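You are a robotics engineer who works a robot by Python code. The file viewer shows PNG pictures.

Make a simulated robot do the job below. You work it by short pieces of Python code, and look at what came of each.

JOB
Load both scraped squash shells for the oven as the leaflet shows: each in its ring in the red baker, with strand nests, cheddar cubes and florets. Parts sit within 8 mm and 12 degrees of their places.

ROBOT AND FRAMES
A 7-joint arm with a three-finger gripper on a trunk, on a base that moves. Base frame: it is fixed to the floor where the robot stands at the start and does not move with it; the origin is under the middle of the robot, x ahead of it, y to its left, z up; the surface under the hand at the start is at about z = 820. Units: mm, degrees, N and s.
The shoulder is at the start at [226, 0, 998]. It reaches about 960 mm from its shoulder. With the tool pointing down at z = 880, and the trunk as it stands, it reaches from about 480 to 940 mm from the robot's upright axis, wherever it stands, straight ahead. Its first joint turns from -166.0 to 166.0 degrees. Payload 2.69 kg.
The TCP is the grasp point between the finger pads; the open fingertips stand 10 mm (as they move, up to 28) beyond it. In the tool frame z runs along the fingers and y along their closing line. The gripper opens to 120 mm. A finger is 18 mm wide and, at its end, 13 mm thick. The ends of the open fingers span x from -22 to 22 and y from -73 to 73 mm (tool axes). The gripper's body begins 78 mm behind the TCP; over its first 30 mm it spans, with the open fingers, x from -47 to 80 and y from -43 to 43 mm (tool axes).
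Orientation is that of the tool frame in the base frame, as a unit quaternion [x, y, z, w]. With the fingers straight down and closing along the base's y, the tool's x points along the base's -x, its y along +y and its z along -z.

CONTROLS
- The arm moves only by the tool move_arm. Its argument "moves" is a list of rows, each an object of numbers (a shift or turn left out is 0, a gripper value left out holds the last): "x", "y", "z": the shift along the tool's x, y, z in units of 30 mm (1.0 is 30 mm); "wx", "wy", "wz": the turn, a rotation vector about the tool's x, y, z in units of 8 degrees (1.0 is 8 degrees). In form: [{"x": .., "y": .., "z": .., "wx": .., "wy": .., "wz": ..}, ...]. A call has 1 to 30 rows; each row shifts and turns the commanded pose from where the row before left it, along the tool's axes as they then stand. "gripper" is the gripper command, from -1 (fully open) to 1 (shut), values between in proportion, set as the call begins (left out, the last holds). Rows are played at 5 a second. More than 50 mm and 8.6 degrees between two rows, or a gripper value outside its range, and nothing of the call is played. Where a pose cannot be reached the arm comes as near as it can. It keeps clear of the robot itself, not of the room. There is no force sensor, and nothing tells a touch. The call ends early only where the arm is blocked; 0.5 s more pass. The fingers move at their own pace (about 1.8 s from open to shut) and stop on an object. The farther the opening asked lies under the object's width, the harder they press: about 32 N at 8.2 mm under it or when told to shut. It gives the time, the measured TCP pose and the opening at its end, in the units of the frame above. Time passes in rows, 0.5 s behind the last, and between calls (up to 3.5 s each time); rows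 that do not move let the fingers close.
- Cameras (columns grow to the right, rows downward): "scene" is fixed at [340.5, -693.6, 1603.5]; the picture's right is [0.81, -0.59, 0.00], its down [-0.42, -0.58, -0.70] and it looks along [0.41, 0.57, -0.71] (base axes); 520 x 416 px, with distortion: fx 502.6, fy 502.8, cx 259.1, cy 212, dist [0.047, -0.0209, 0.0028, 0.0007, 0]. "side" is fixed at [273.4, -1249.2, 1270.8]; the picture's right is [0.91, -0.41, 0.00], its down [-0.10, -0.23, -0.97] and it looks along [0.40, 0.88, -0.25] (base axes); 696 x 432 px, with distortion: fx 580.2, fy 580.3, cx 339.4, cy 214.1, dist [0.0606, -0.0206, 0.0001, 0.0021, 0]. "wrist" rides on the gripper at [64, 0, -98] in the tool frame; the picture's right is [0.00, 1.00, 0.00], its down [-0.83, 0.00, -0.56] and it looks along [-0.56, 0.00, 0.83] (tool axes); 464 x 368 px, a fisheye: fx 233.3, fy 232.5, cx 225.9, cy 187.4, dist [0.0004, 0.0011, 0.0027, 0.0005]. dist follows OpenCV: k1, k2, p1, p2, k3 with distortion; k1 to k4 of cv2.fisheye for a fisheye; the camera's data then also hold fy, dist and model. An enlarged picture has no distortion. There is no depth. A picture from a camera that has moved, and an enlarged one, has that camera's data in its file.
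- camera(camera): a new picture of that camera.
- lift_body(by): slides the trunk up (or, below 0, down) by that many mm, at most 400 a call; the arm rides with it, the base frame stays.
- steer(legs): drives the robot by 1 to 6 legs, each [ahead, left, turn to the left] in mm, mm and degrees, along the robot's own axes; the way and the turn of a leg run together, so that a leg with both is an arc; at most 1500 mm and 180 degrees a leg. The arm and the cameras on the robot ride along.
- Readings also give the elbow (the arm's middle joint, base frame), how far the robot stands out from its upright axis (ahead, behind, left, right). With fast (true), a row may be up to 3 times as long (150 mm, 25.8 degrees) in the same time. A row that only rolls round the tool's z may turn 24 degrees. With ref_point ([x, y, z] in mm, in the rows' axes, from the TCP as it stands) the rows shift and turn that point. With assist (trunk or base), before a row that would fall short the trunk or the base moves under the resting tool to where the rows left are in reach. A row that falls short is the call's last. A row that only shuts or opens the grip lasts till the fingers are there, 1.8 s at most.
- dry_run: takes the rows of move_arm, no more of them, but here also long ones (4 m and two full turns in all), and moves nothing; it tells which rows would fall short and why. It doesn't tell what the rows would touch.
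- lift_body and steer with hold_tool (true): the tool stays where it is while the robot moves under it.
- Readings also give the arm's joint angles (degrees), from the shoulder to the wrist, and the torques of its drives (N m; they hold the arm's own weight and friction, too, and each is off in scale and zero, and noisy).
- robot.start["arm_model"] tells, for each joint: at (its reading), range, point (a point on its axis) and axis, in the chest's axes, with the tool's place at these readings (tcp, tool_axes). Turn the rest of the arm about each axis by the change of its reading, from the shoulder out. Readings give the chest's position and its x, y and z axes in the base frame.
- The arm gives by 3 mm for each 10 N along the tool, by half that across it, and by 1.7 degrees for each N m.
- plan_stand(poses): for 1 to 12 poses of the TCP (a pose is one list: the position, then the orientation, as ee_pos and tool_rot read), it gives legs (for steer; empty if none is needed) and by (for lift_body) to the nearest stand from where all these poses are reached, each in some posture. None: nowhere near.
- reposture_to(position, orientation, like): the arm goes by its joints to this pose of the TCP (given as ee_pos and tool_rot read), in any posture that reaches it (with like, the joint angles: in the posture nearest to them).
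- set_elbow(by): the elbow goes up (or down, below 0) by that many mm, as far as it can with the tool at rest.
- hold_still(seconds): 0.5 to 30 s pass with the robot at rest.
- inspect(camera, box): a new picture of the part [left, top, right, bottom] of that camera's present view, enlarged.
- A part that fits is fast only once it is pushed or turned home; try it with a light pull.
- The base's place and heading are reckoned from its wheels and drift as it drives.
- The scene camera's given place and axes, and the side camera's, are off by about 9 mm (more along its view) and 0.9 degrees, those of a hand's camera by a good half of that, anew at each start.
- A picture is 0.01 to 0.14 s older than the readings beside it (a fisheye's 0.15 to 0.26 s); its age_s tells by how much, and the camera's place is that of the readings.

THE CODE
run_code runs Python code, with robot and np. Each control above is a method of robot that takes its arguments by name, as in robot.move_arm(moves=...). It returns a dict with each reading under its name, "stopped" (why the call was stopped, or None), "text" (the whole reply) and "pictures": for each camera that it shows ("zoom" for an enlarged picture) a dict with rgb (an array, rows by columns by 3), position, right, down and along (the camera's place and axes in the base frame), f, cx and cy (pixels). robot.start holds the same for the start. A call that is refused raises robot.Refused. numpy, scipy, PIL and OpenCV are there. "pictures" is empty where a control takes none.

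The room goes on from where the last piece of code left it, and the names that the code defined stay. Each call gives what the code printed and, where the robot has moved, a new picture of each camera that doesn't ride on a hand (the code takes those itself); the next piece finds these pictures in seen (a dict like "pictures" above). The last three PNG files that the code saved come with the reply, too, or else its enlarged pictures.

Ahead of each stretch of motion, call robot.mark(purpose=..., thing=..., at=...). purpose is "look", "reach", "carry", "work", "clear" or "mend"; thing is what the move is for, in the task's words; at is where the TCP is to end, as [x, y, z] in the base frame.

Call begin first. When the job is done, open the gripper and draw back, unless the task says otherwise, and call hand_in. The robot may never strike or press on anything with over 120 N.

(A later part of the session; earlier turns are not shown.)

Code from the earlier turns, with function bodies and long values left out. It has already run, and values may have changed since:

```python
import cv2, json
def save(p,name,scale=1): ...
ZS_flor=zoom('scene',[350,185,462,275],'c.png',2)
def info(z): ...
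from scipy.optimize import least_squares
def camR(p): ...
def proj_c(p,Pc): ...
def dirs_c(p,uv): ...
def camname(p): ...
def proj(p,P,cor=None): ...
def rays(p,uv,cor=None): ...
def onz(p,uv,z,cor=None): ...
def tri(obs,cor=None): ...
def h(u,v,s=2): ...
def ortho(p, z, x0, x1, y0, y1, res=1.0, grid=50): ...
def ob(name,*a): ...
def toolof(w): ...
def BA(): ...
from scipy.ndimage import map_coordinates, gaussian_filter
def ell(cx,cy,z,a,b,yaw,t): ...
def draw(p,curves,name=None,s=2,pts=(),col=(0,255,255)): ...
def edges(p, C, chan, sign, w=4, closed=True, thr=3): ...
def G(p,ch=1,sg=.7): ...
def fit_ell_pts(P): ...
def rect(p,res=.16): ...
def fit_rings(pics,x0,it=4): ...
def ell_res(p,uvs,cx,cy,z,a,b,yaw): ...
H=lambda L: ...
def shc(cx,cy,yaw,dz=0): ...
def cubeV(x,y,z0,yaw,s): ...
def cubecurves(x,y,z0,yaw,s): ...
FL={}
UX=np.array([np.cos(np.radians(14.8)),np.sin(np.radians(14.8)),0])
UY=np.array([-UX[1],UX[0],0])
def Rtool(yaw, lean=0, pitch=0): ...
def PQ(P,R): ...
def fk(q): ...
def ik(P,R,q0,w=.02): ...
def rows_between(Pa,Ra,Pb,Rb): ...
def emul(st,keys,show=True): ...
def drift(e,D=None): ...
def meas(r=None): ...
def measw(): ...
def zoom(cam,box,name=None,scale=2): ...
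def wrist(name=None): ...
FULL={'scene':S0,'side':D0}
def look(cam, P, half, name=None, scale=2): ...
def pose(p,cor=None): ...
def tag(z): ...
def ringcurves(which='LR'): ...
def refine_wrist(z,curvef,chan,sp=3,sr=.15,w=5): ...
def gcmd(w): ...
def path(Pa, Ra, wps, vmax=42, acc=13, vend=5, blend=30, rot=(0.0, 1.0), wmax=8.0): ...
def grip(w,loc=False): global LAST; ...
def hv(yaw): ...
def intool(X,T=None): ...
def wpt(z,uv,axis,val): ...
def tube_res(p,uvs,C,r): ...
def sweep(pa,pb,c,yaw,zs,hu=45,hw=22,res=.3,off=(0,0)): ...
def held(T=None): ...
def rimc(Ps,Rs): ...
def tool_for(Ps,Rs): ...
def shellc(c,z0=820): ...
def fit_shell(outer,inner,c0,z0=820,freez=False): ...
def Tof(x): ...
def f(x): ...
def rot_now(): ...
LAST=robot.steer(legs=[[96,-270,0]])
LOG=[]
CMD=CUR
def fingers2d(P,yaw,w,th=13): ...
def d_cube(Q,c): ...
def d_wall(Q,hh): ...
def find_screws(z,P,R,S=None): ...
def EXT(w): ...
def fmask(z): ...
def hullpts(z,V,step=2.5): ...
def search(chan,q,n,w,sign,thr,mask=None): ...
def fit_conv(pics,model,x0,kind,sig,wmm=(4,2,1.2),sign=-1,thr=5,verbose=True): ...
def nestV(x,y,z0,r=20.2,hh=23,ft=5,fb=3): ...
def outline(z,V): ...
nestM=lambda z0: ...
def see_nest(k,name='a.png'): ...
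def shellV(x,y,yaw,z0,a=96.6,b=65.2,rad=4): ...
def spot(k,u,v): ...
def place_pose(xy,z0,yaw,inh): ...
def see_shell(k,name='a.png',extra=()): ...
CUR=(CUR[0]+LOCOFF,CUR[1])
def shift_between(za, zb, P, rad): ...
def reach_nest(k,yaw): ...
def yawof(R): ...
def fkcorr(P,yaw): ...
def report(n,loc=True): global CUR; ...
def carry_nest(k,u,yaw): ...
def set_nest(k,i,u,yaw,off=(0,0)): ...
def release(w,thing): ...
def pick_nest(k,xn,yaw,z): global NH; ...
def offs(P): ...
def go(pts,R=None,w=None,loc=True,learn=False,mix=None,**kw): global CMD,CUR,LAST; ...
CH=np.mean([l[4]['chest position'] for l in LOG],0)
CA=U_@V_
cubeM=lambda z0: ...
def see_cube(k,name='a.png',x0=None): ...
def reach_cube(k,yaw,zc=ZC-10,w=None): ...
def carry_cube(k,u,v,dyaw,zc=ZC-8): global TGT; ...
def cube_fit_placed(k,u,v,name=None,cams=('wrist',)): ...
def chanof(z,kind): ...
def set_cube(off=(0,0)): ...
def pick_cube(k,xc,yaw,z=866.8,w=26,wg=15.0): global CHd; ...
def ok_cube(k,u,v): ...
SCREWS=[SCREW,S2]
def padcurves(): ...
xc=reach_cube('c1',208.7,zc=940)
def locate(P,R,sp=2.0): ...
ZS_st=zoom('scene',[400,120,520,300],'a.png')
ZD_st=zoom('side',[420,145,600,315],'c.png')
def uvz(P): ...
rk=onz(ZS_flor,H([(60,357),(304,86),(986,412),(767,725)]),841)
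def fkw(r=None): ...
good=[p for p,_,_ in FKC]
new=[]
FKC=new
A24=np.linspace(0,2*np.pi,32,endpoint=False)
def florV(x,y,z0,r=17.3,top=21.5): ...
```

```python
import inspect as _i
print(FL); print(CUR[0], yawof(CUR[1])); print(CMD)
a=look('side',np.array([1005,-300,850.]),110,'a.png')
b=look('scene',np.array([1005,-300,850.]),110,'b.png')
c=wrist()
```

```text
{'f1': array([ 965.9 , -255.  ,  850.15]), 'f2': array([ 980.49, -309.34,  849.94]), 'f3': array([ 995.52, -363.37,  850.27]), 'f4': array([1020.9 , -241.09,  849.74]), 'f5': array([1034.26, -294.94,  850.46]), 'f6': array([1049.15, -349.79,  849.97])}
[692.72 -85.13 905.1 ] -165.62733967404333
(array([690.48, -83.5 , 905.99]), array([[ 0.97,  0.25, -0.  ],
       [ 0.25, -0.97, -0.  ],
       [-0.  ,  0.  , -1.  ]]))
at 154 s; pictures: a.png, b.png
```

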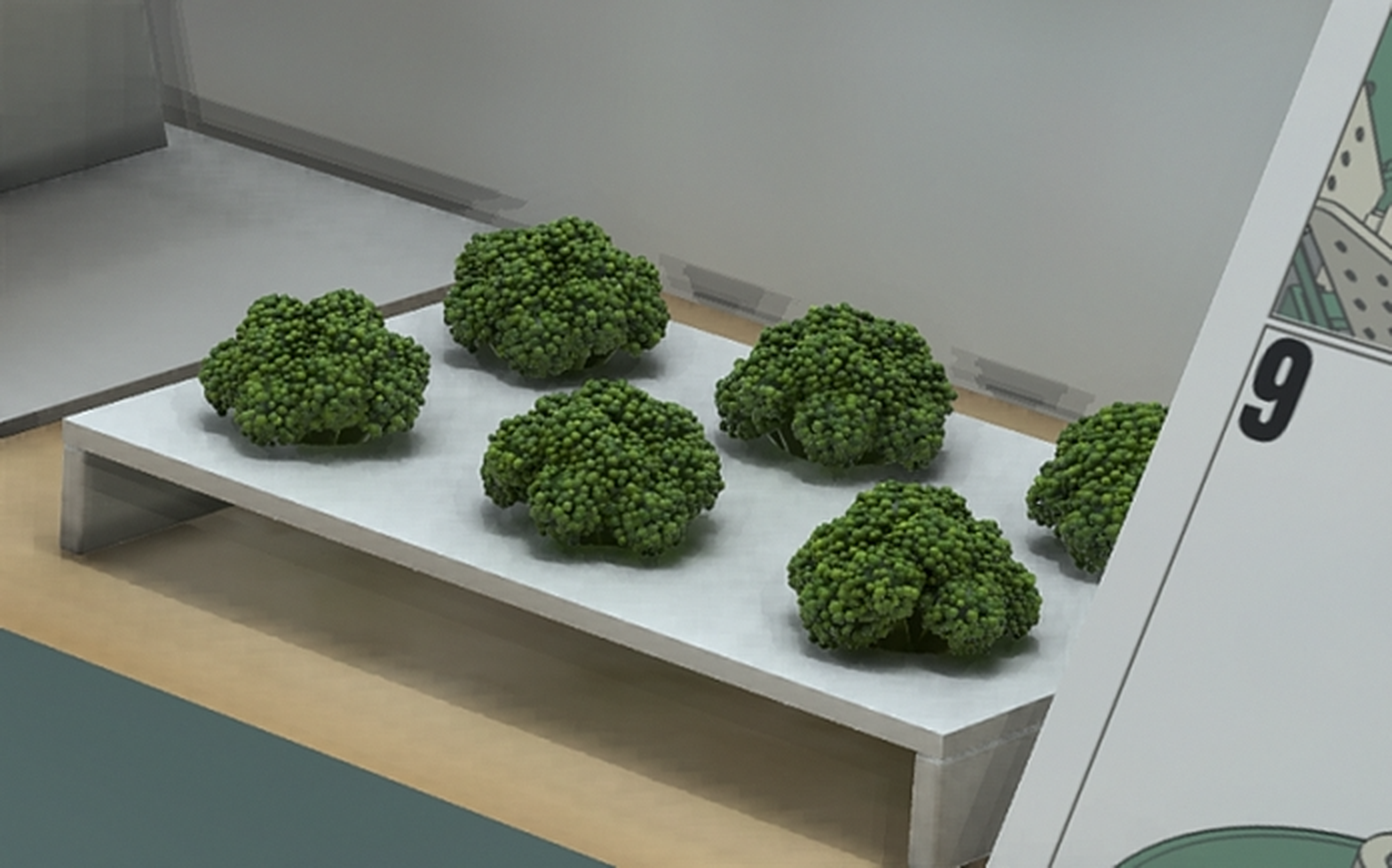

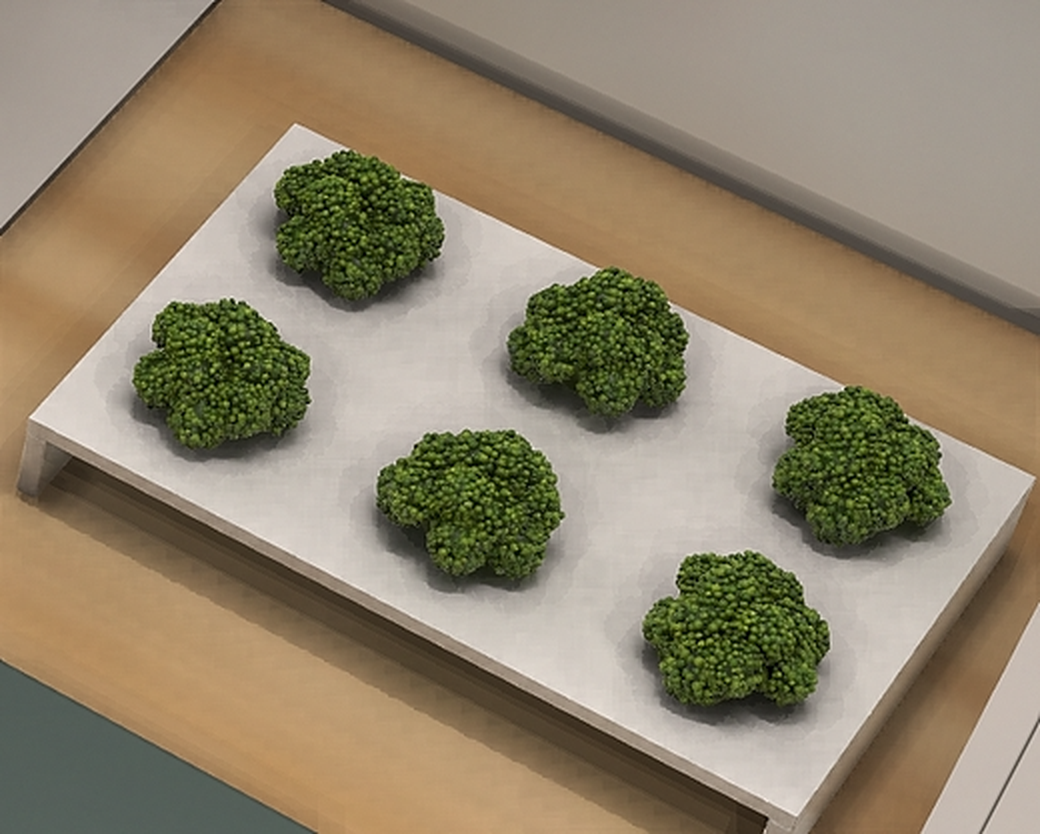

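```python
from PIL import Image
s=robot.camera(camera='scene')['pictures']['scene']; d=robot.camera(camera='side')['pictures']['side']
Image.fromarray(s['rgb']).resize((1040,832),Image.LANCZOS).save('a.png')
Image.fromarray(d['rgb']).resize((1392,864),Image.LANCZOS).save('b.png')
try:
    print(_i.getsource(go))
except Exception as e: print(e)
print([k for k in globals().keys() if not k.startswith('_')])
```

```text
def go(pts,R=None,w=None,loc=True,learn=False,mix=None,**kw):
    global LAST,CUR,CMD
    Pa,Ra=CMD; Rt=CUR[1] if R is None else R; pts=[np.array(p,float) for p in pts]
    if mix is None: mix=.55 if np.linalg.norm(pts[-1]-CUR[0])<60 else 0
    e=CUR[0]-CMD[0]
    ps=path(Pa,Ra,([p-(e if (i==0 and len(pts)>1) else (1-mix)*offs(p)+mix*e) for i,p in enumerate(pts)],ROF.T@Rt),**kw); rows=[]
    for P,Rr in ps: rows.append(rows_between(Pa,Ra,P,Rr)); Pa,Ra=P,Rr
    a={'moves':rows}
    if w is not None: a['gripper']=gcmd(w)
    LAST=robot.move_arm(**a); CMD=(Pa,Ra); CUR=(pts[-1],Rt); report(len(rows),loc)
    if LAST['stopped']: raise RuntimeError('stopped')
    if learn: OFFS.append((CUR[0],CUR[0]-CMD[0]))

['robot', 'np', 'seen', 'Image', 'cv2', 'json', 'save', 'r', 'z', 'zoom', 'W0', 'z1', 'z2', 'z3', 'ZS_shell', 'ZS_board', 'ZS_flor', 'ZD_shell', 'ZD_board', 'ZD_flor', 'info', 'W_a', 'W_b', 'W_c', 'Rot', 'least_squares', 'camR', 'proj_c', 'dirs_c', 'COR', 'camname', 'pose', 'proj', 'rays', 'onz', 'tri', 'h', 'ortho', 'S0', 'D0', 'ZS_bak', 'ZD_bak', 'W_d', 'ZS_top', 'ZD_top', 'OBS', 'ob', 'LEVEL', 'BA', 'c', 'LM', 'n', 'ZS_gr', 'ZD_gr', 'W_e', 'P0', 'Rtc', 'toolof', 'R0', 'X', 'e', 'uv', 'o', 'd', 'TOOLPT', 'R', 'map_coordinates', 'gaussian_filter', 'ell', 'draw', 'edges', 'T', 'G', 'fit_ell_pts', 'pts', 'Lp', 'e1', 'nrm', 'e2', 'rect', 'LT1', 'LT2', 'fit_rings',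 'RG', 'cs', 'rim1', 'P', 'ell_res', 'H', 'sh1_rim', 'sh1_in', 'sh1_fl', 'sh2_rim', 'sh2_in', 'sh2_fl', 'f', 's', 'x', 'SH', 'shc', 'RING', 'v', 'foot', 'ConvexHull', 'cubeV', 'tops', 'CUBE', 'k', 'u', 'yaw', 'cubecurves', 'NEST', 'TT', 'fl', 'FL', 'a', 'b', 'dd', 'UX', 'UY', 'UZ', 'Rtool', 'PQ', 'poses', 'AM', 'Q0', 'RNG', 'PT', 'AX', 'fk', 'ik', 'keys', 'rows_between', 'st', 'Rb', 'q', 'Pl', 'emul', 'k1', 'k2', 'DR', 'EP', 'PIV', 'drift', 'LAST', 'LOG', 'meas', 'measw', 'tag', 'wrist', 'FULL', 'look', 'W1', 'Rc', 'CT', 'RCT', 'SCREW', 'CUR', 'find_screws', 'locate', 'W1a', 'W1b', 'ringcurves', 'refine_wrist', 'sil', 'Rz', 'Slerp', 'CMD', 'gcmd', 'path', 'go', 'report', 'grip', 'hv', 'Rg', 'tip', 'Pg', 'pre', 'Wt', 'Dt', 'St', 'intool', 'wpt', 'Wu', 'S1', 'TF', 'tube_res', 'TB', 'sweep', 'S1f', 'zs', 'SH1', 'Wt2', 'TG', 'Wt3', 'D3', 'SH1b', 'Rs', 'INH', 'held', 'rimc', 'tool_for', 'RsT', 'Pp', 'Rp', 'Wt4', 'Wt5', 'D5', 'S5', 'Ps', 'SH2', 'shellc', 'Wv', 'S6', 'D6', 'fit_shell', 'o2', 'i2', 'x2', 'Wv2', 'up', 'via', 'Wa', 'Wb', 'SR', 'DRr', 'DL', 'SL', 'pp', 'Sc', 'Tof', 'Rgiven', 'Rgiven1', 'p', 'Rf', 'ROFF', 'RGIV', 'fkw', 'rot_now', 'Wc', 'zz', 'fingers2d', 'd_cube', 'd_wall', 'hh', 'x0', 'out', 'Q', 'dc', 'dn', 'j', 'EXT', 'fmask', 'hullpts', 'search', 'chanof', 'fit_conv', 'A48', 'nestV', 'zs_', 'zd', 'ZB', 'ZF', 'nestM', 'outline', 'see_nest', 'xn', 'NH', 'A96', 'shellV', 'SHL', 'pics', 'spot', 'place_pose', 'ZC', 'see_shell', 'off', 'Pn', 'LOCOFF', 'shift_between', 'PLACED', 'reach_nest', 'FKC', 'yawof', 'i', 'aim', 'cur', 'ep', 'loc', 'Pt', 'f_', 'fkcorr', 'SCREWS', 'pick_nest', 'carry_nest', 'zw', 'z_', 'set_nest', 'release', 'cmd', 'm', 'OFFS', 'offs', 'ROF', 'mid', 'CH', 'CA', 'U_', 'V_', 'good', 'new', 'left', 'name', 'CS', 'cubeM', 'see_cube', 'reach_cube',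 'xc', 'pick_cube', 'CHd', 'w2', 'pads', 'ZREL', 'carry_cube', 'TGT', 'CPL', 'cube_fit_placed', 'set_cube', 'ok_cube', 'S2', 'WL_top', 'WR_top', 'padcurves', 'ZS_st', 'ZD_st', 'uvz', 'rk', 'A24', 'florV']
at 154 s; pictures: a.png, b.png
```

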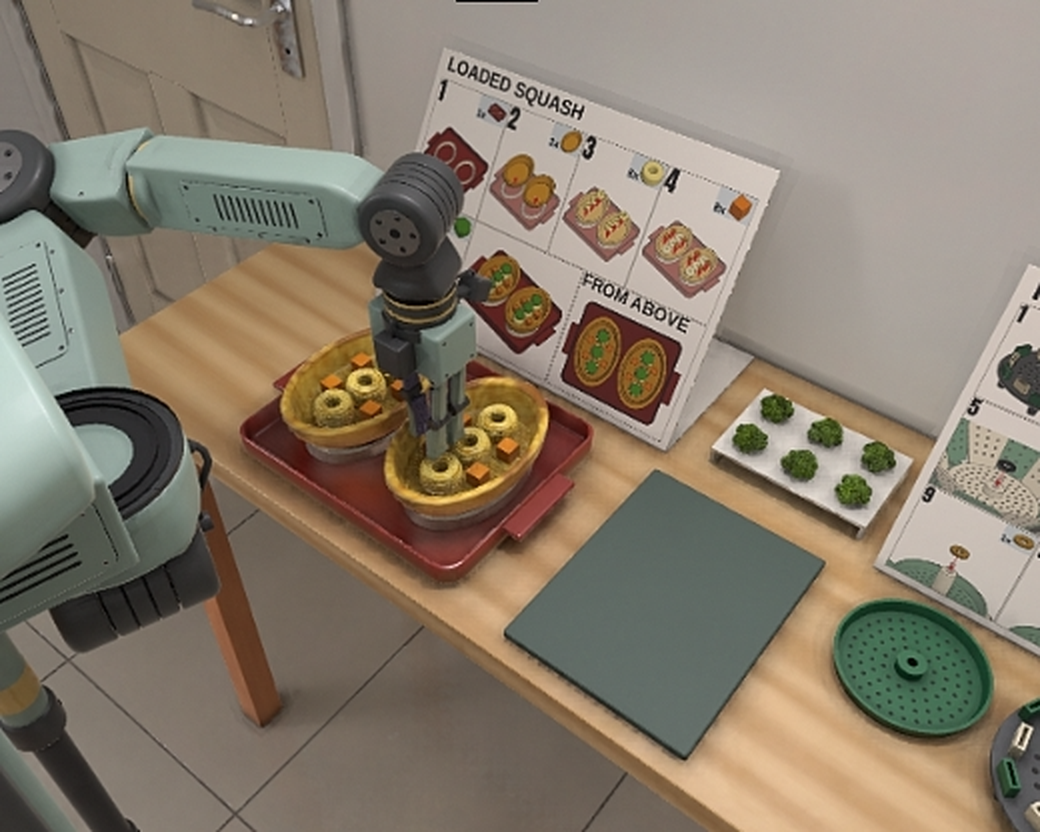

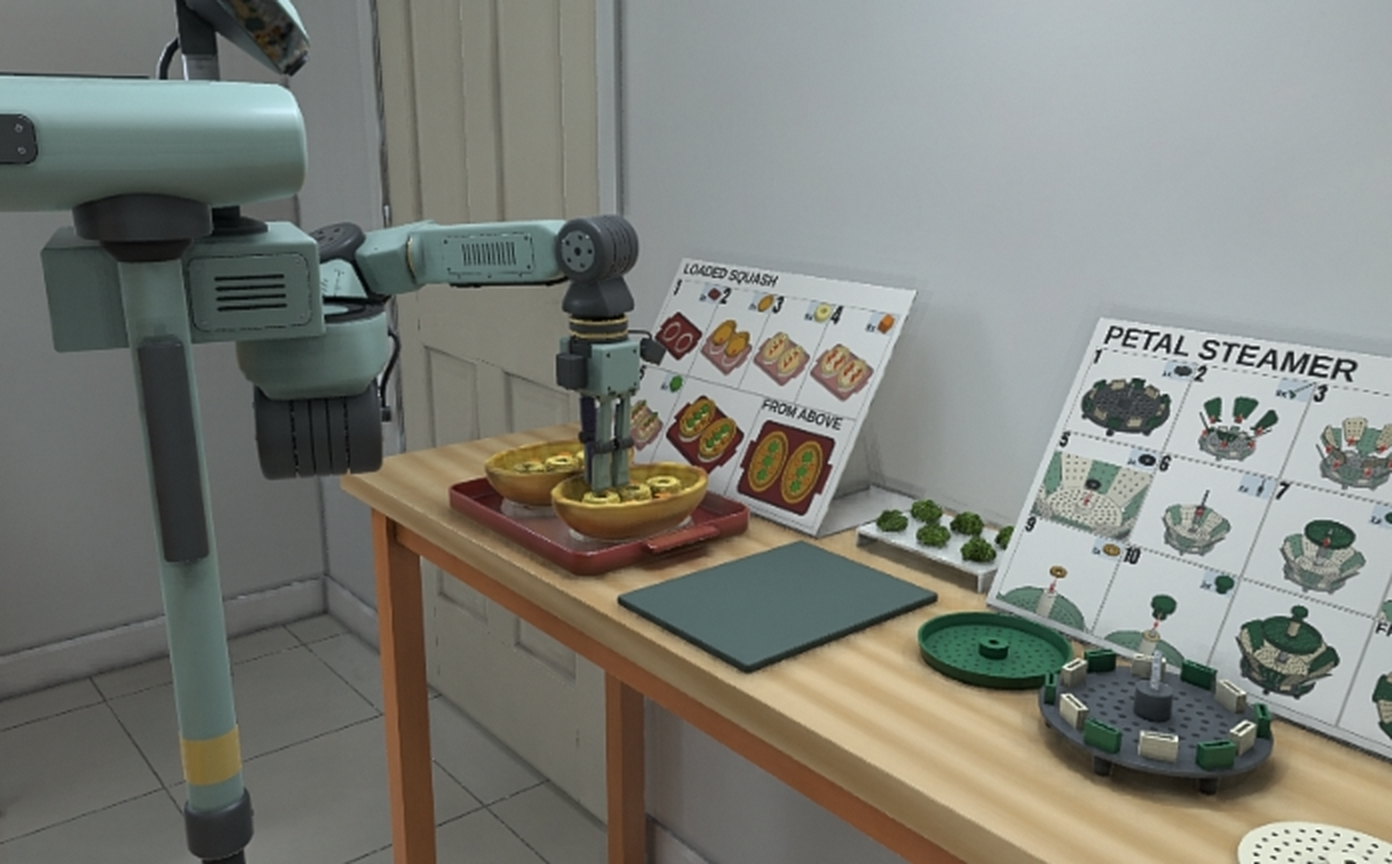

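```python
def uvP(u,v,z): return np.array([*(u*UX[:2]+v*UY[:2]),z])
FG={'f1':(869.6,-494.0),'f2':(869.6,-549.7),'f3':(869.6,-605.4),'f4':(925.3,-494.0),'f5':(925.3,-549.7),'f6':(925.3,-605.4)}
FP={k:uvP(*v,841) for k,v in FG.items()}
print({k:(v.round(1),(FL[k]-v).round(1)) for k,v in FP.items()})
robot.mark(purpose='clear',thing='cheddar cube',at=[693,-85,945])
go([[*CUR[0][:2],925],[*(CUR[0][:2]+[6,-5]),946]],Rtool(180),blend=[15],rot=(.5,1),vend=12,loc=False)
robot.mark(purpose='reach',thing='floret',at=[*FP['f1'][:2].round(0).tolist(),871])
go([uvP(790,-450,950),[*FP['f1'][:2],945],[*FP['f1'][:2],900]],Rtool(15),w=46,blend=[70,35],rot=(0,.88))
z=look('wrist',[*FP['f1'][:2],850],48); draw(z,[outline(z,florV(*FP['f1']))],'a.png'); WF=wrist('b.png')
```

```text
{'f1': (array([ 966.9, -255.5,  841. ]), array([-1. ,  0.5,  9.1])), 'f2': (array([ 981.2, -309.3,  841. ]), array([-0.7, -0. ,  8.9])), 'f3': (array([ 995.4, -363.2,  841. ]), array([ 0.1, -0.2,  9.3])), 'f4': (array([1020.8, -241.2,  841. ]), array([0.1, 0.2, 8.7])), 'f5': (array([1035. , -295.1,  841. ]), array([-0.8,  0.2,  9.5])), 'f6': (array([1049.2, -349. ,  841. ]), array([-0.1, -0.8,  9. ]))}
rows 3 t 155.4 stop None w 22.1 at [698.97 -89.36 945.47] true-aim [ 0.24  0.77 -0.53] [-0.1 -0.  -0.3] screws None None [0. 0. 0.] q [-81, 104, 63, 131, 62, 100, -56] trunk 38.0
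rows 27 t 161.1 stop None w 46.0 at [ 966.32 -255.57  900.94] true-aim [-0.62 -0.09  0.94] [ 0.1  0.1 -0.2] screws [4, 4] 0.32 [-0.48  0.55 -0.84] q [-29, 100, 81, 78, 82, 101, 115] trunk 38.0
at 161 s; pictures: scene, side, a.png, b.png
```

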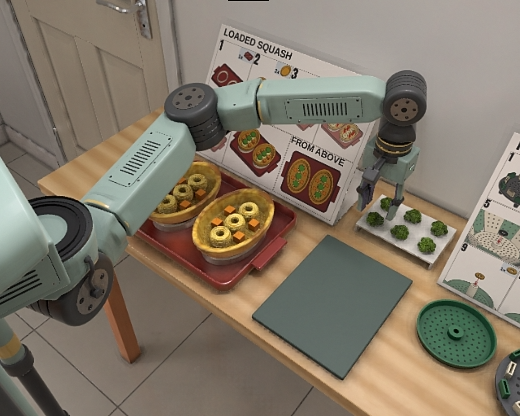

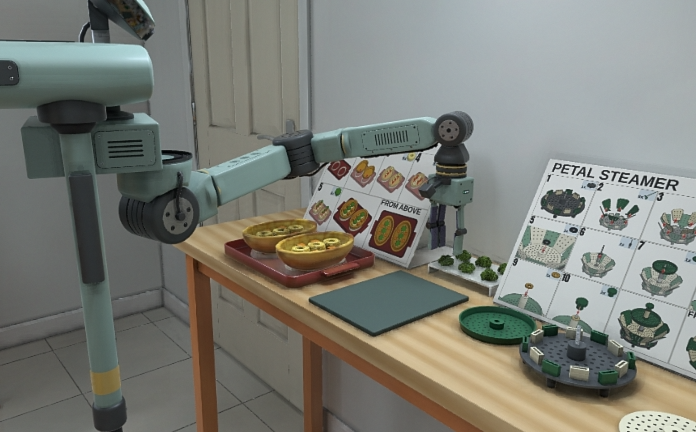

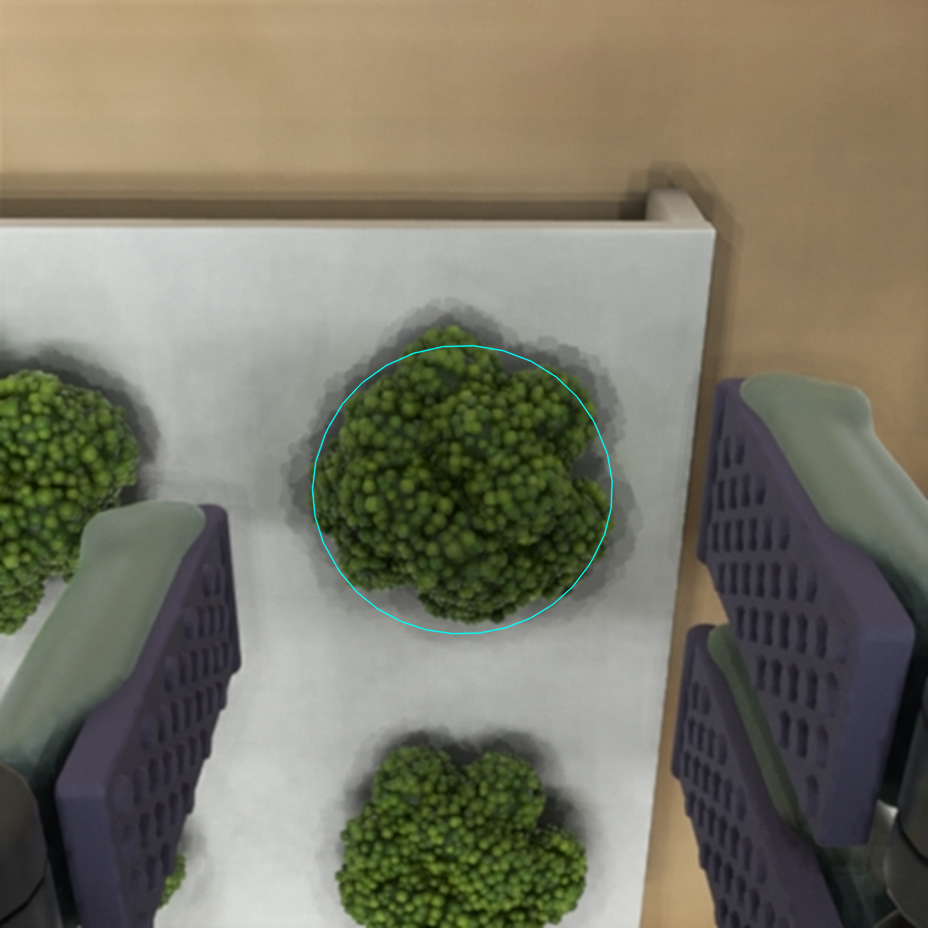

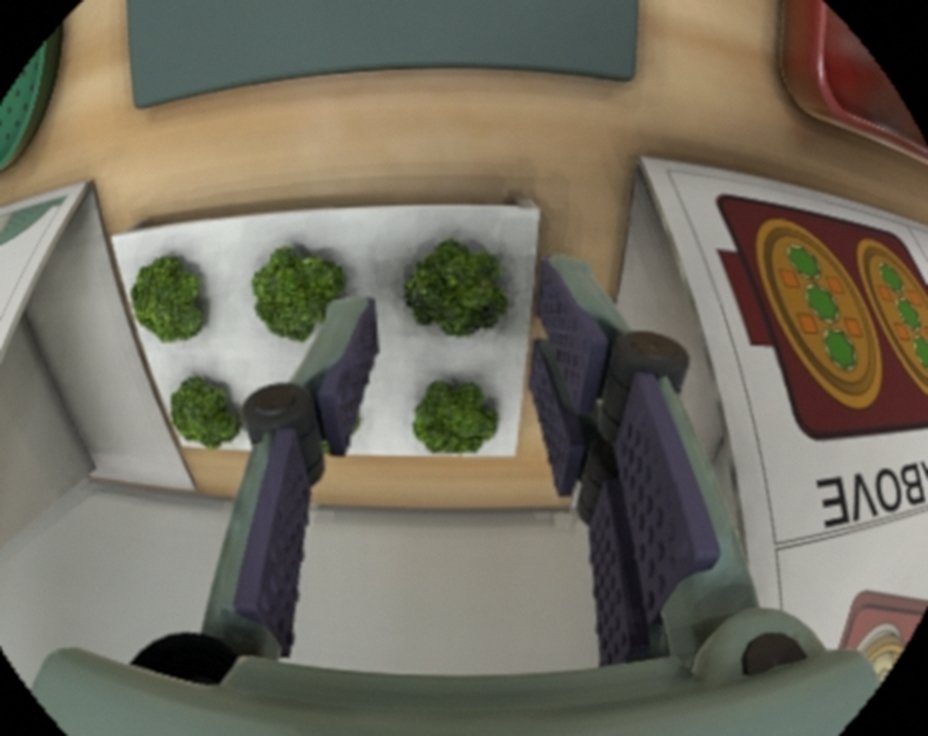

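```python
zoom('scene',[195,85,315,205],'a.png')
zoom('side',[295,175,425,265],'b.png')
z=look('wrist',[*FP['f1'][:2],850],48)
florM=lambda z0:(lambda x:florV(x[0],x[1],z0,17.3+x[2]))
x=fit_conv([z],florM(841),[*FP['f1'][:2],0],'green',[3,3,1]); print(x[:2]-FP['f1'][:2])
draw(z,[outline(z,florM(841)(x)),np.array([uvP(842,-540,841),uvP(842,-466,841),uvP(953,-466,841)])],'c.png')
```

```text
fit [ 965.66 -254.61   -0.43] n [127] med 0.37
[-1.28  0.87]
at 161 s; pictures: a.png, b.png, c.png
```

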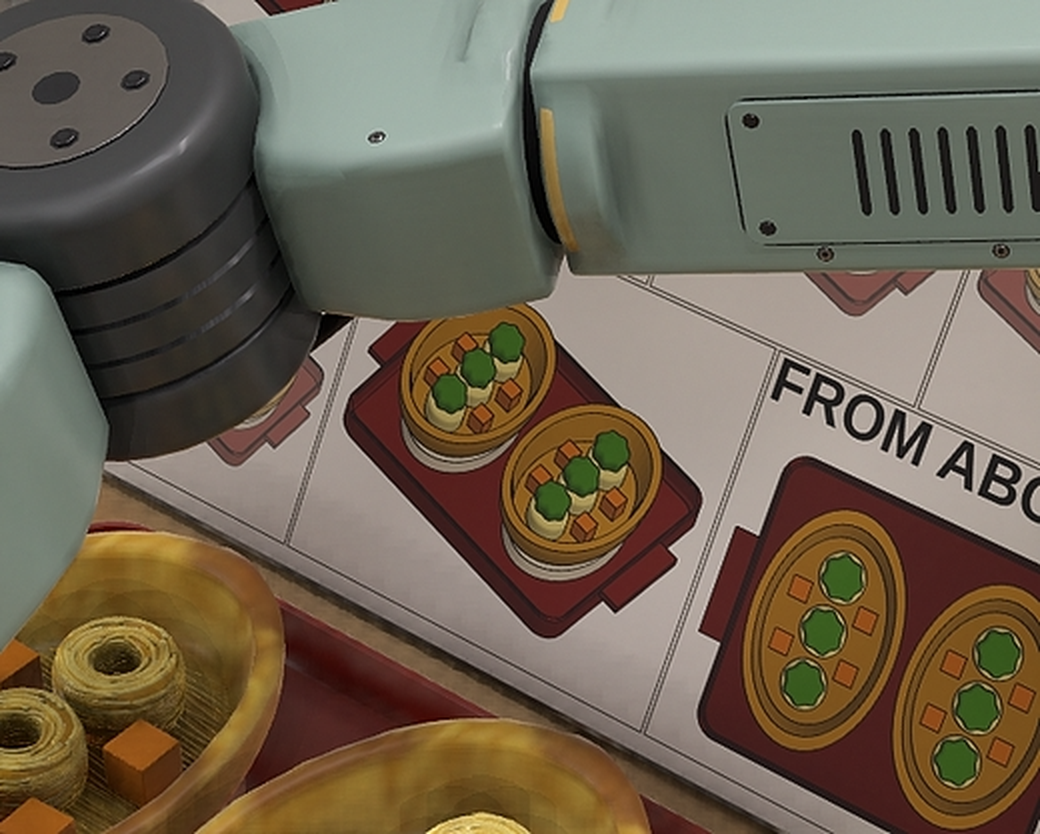

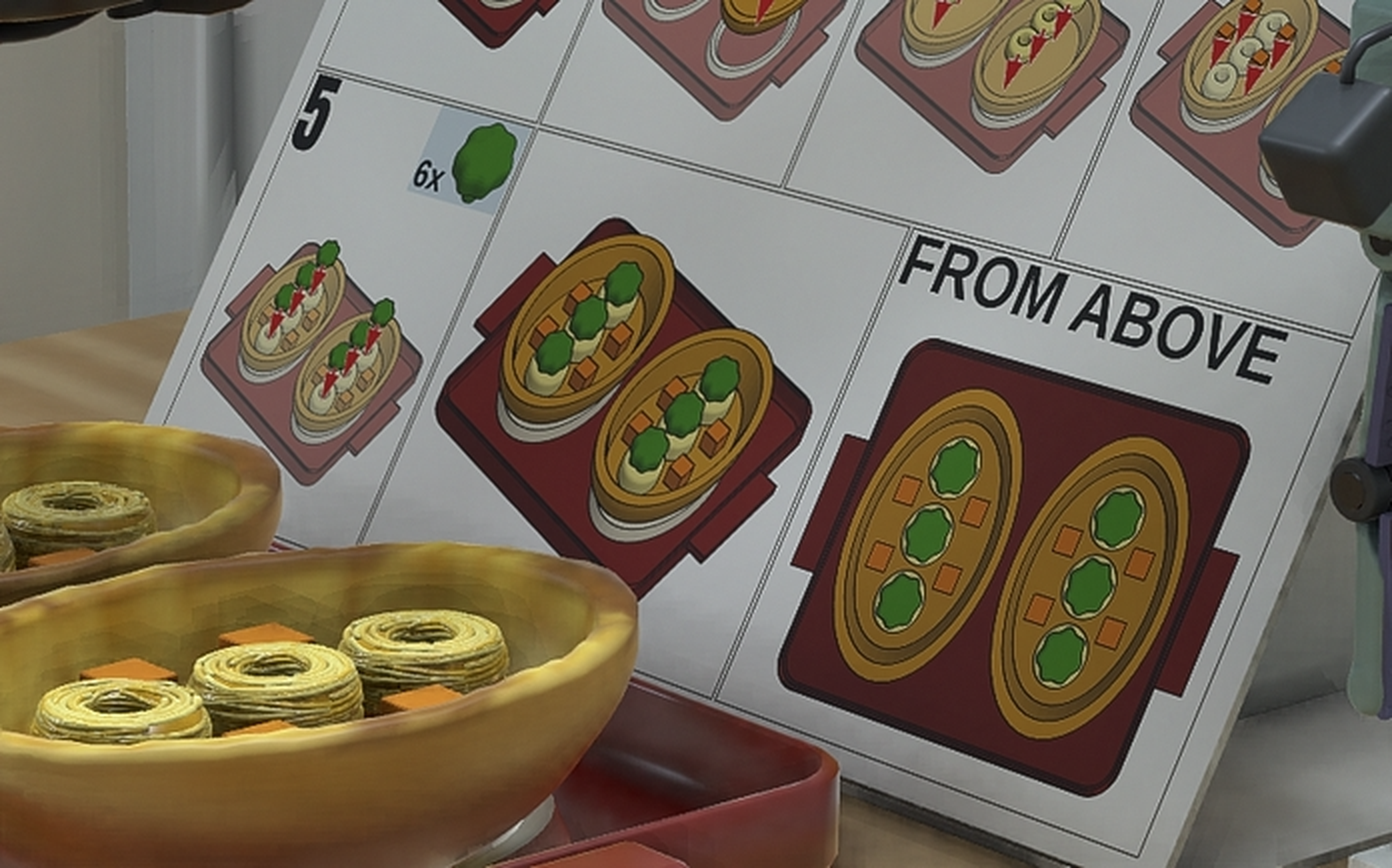

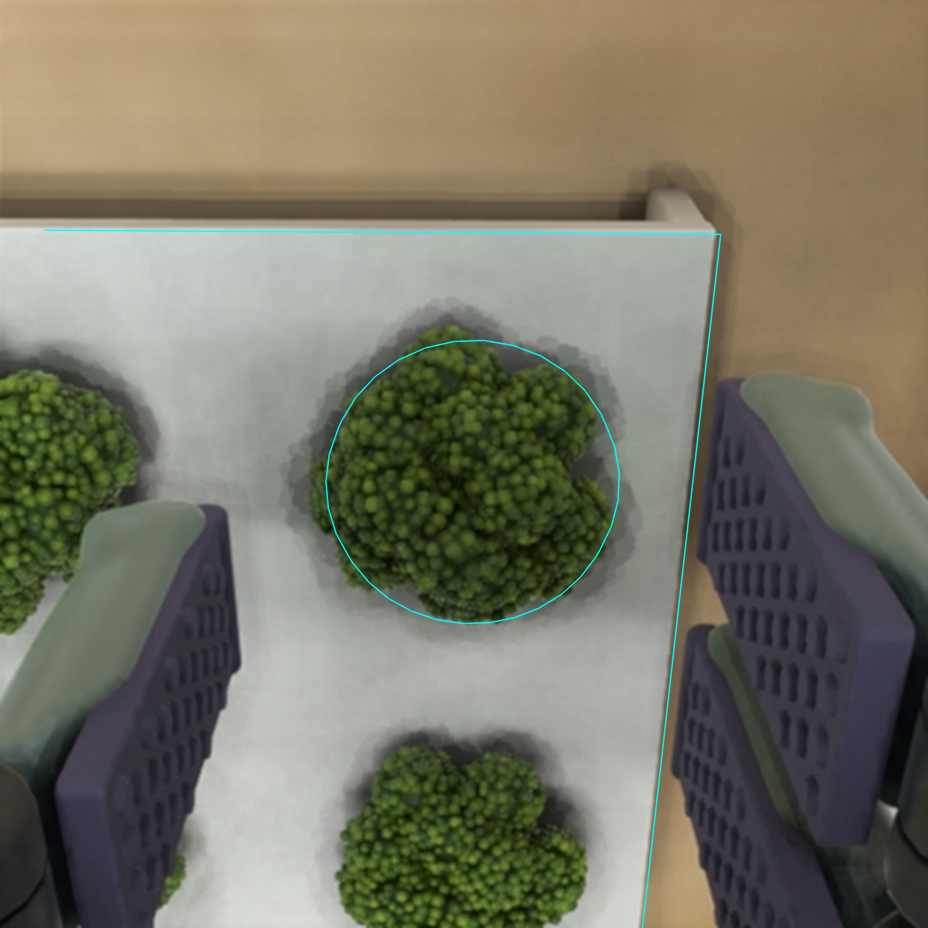

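```python
def topview(z,P,zz,half=24,res=.12):
    n=int(2*half/res); g=(np.arange(n)-(n-1)/2)*res
    U,V=np.meshgrid(-g,-g,indexing='ij'); X=np.array([P[0],P[1],zz])+U.reshape(-1,1)*UX+V.reshape(-1,1)*UY
    uv=proj(z,X).astype(np.float32).reshape(n,n,2)
    return cv2.remap(np.ascontiguousarray(z['rgb']).astype(np.uint8),uv[...,0],uv[...,1],cv2.INTER_CUBIC)
WZ={}
rowsW=[];rowsS=[]
for ks in (('f4','f5','f6'),('f1','f2','f3')):
    r1=[];r2=[]
    for k in ks:
        WZ[k]=look('wrist',[*FP[k][:2],850],40); r1.append(topview(WZ[k],FP[k],848.5))
        r2.append(topview(look('scene',[*FP[k][:2],850],80),FP[k],848.5))
    rowsW.append(np.hstack(r1)); rowsS.append(np.hstack(r2))
g=lambda im:(255*(im/255.)**.7).astype(np.uint8)
Image.fromarray(g(np.vstack(rowsW))).save('a.png'); Image.fromarray(g(np.vstack(rowsS))).save('b.png')
zl=zoom('wrist',[345,90,464,215],'c.png')
```

```text
at 161 s; pictures: a.png, b.png, c.png
```

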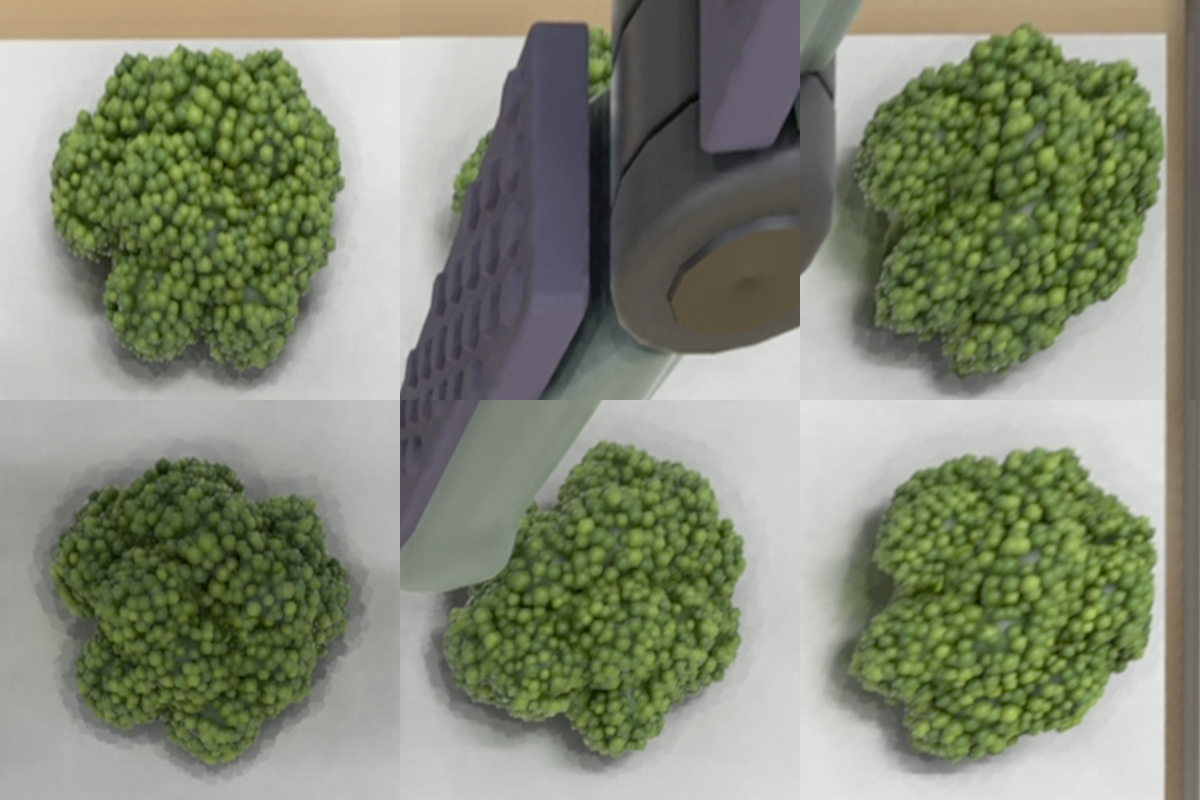

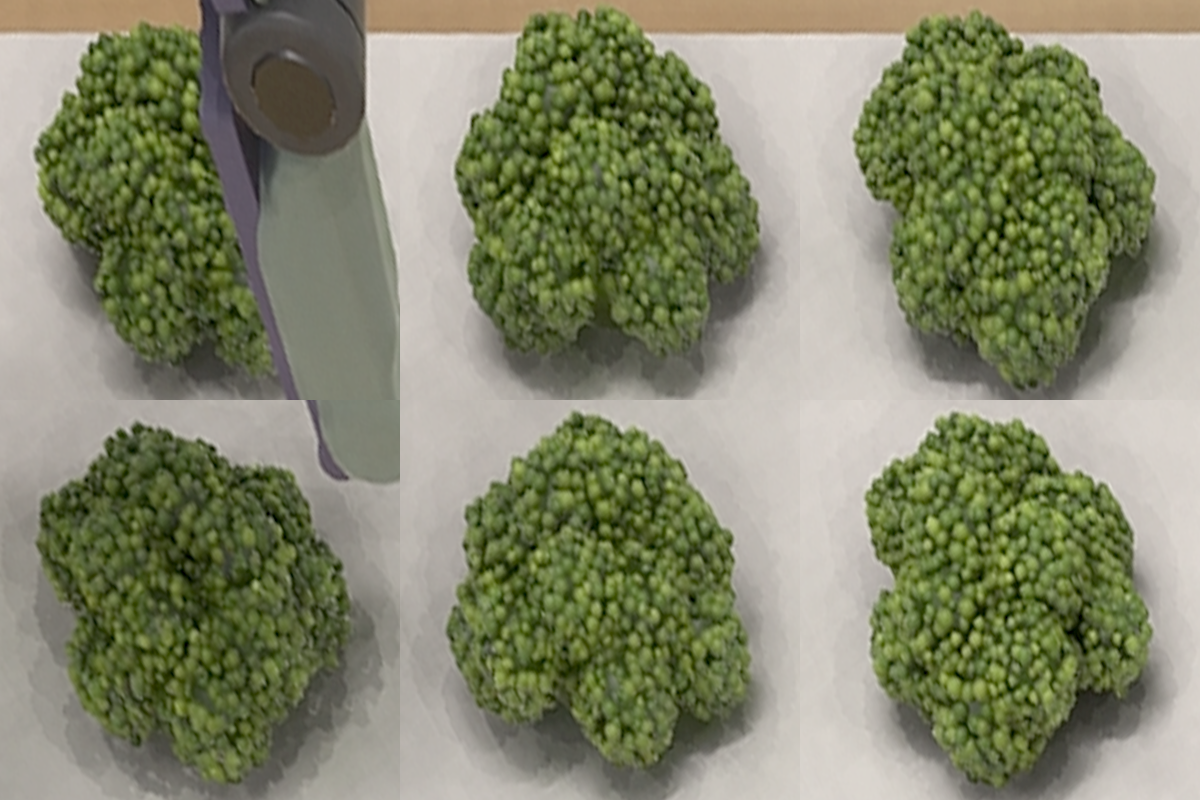

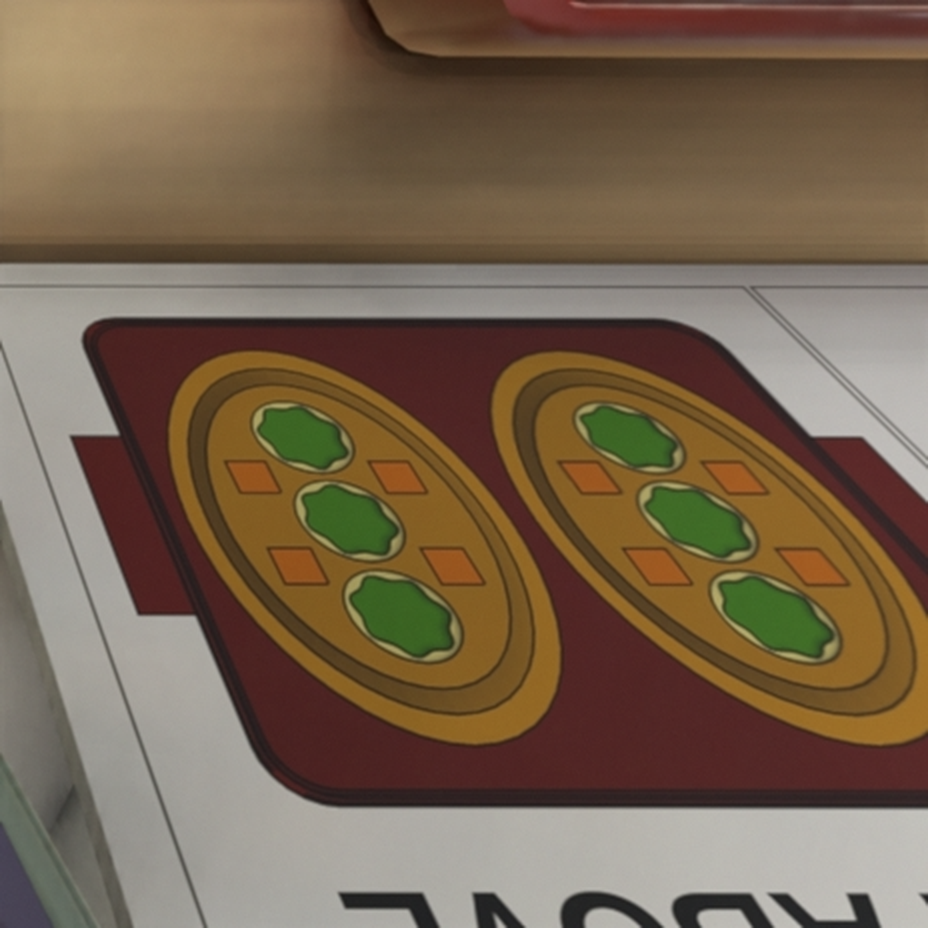

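```python
def radial(im,res=.12):
    c=im.astype(float); m=(gaussian_filter((c[...,1]-c[...,2])/(c[...,1]+c[...,2]+10),1.5)>.22)&(c[...,1]>c[...,0])
    m=cv2.morphologyEx(m.astype(np.uint8),cv2.MORPH_CLOSE,np.ones((7,7),np.uint8))
    n=im.shape[0]; th=np.radians(np.arange(0,360,3)); rr=np.arange(0,23,.1); out=[]
    for t in th:
        v=map_coordinates(m.astype(float),[(n-1)/2-rr*np.cos(t)/res,(n-1)/2-rr*np.sin(t)/res],order=1); out.append(rr[np.where(v>.5)[0].max()])
    return th,np.array(out)
for k in ('f1','f4','f3','f6'):
    th,rr=radial(topview(WZ[k],FP[k],848.5)); F=np.fft.rfft(rr)/len(rr)*2
    print(k,'mean',rr.mean().round(1),'max',rr.max(),np.abs(F[1:11]).round(2),'phase7',(-np.degrees(np.angle(F[7]))/7).round(1))
```

```text
f1 mean 16.7 max 19.6 [0.6  0.41 0.95 0.13 0.65 1.   0.3  0.76 0.23 0.2 ] phase7 -20.2
f4 mean 17.6 max 21.1 [0.13 1.09 0.99 0.17 0.41 0.86 0.41 0.74 0.13 0.17] phase7 -3.7
f3 mean 17.6 max 20.3 [0.53 1.05 0.82 0.25 0.25 0.44 0.23 0.74 0.08 0.41] phase7 12.9
f6 mean 18.4 max 22.200000000000003 [1.02 1.55 0.93 0.29 0.2  0.78 0.2  0.37 0.19 0.38] phase7 -17.8
at 161 s; pictures: none, as the robot has not moved
```

```python
xf=FP['f1']-0.9*UX-0.3*UY
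go([[*xf[:2],871.4]],Rtool(15),w=42.5,learn=True,acc=8,vend=3)
z=look('side',[*xf[:2],855],75); draw(z,padcurves(),'a.png')
z=look('wrist',[*xf[:2],850],48); draw(z,[outline(z,florV(*xf))],'b.png')
```

```text
rows 4 t 162.3 stop None w 42.8 at [ 966.34 -255.89  871.24] true-aim [ 0.2   0.11 -0.16] [ 0.1  0.1 -0.2] screws [4, 4] 0.32 [-0.31 -0.31 -0.22] q [-30, 98, 83, 80, 83, 98, 114] trunk 38.0
at 162 s; pictures: scene, side, a.png, b.png
```

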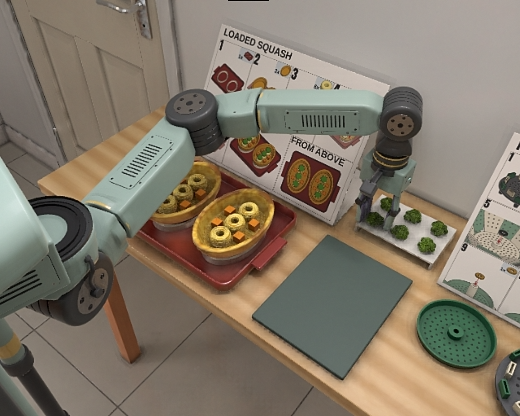

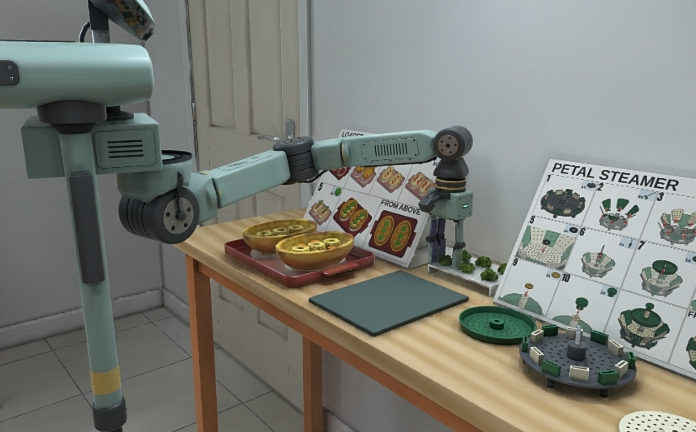

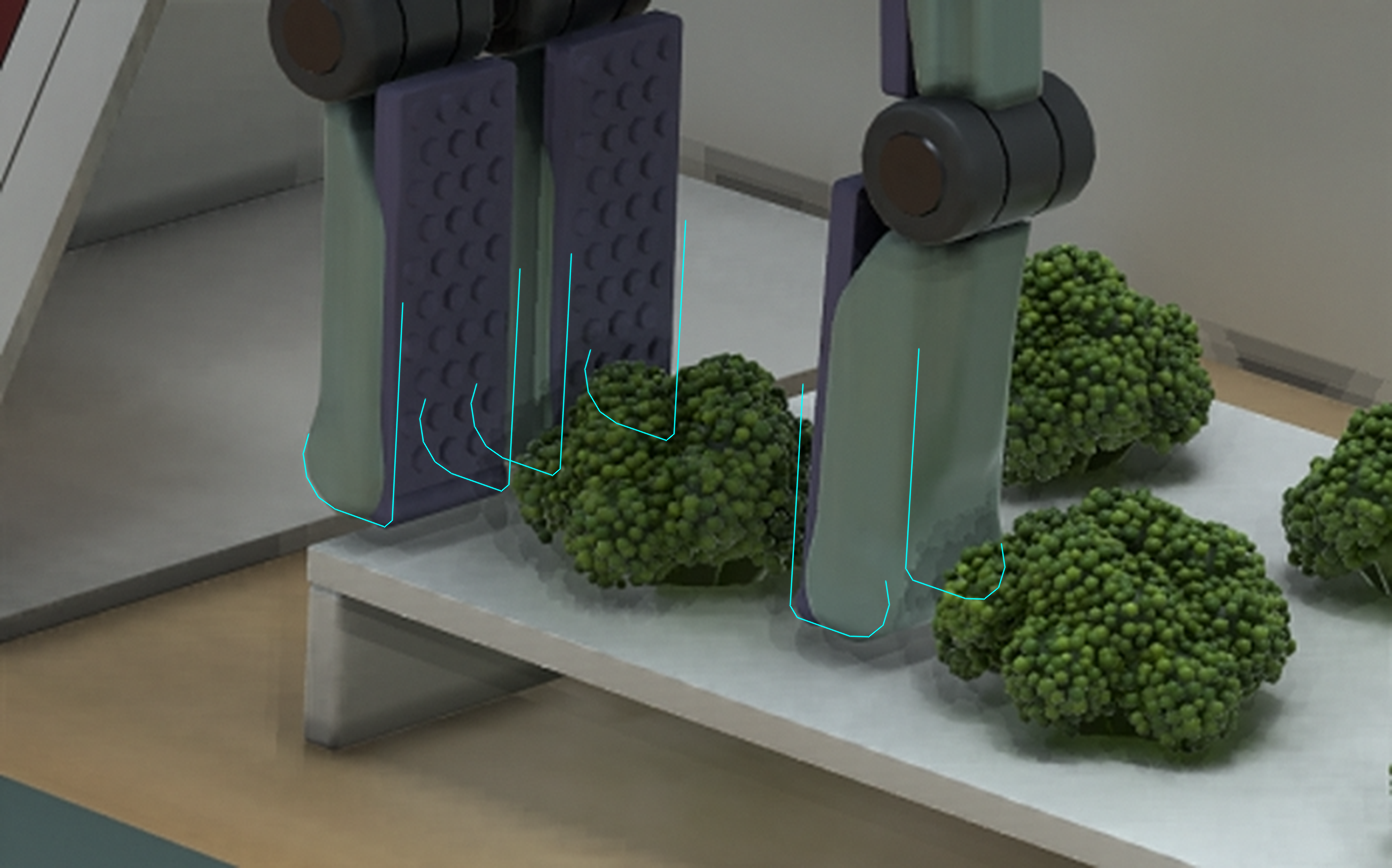

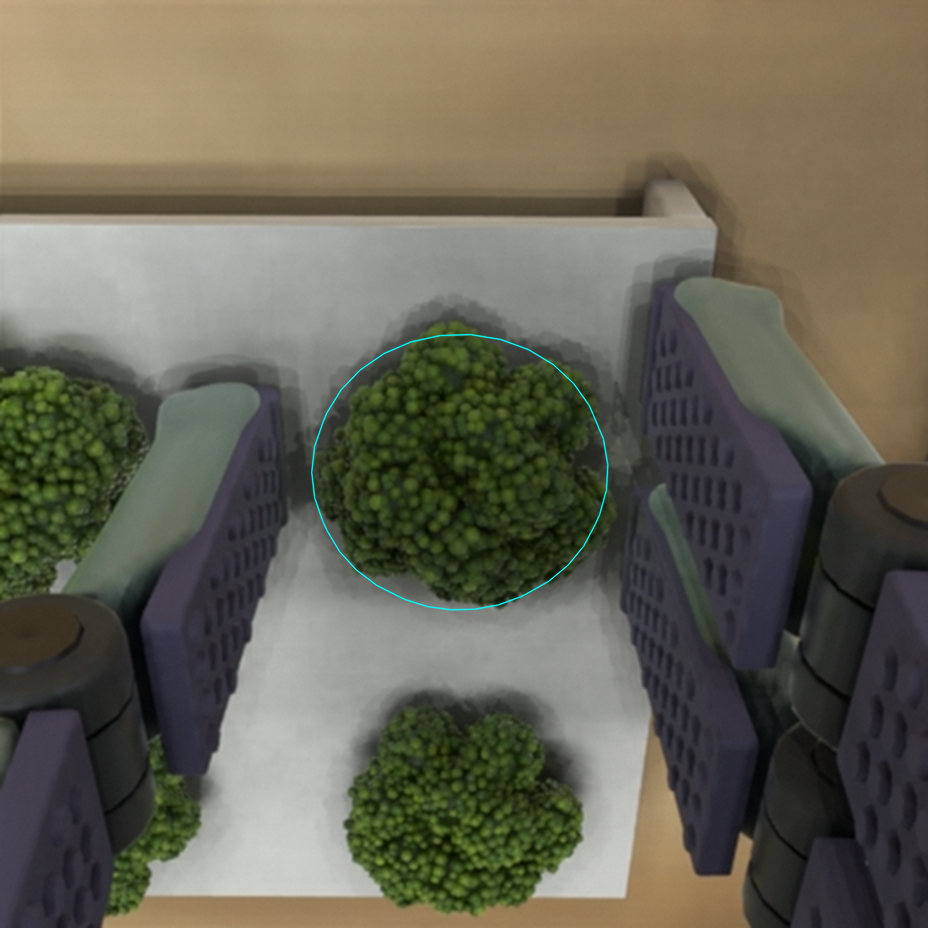

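```python
grip(29.5,loc=True)
z=look('side',[*xf[:2],855],75); draw(z,padcurves(),'a.png')
z=look('wrist',[*xf[:2],850],48); draw(z,[outline(z,florV(*xf))],'b.png')
```

```text
rows 1 t 163.1 stop None w 36.0 at [ 966.36 -255.9   871.24] true-aim [ 0.01 -0.01 -0.  ] [0. 0. 0.] screws [4, 4] 0.32 [-0.07 -0.09 -0.06] q [-30, 98, 83, 80, 83, 98, 114] trunk 38.0
at 163 s; pictures: scene, side, a.png, b.png
```

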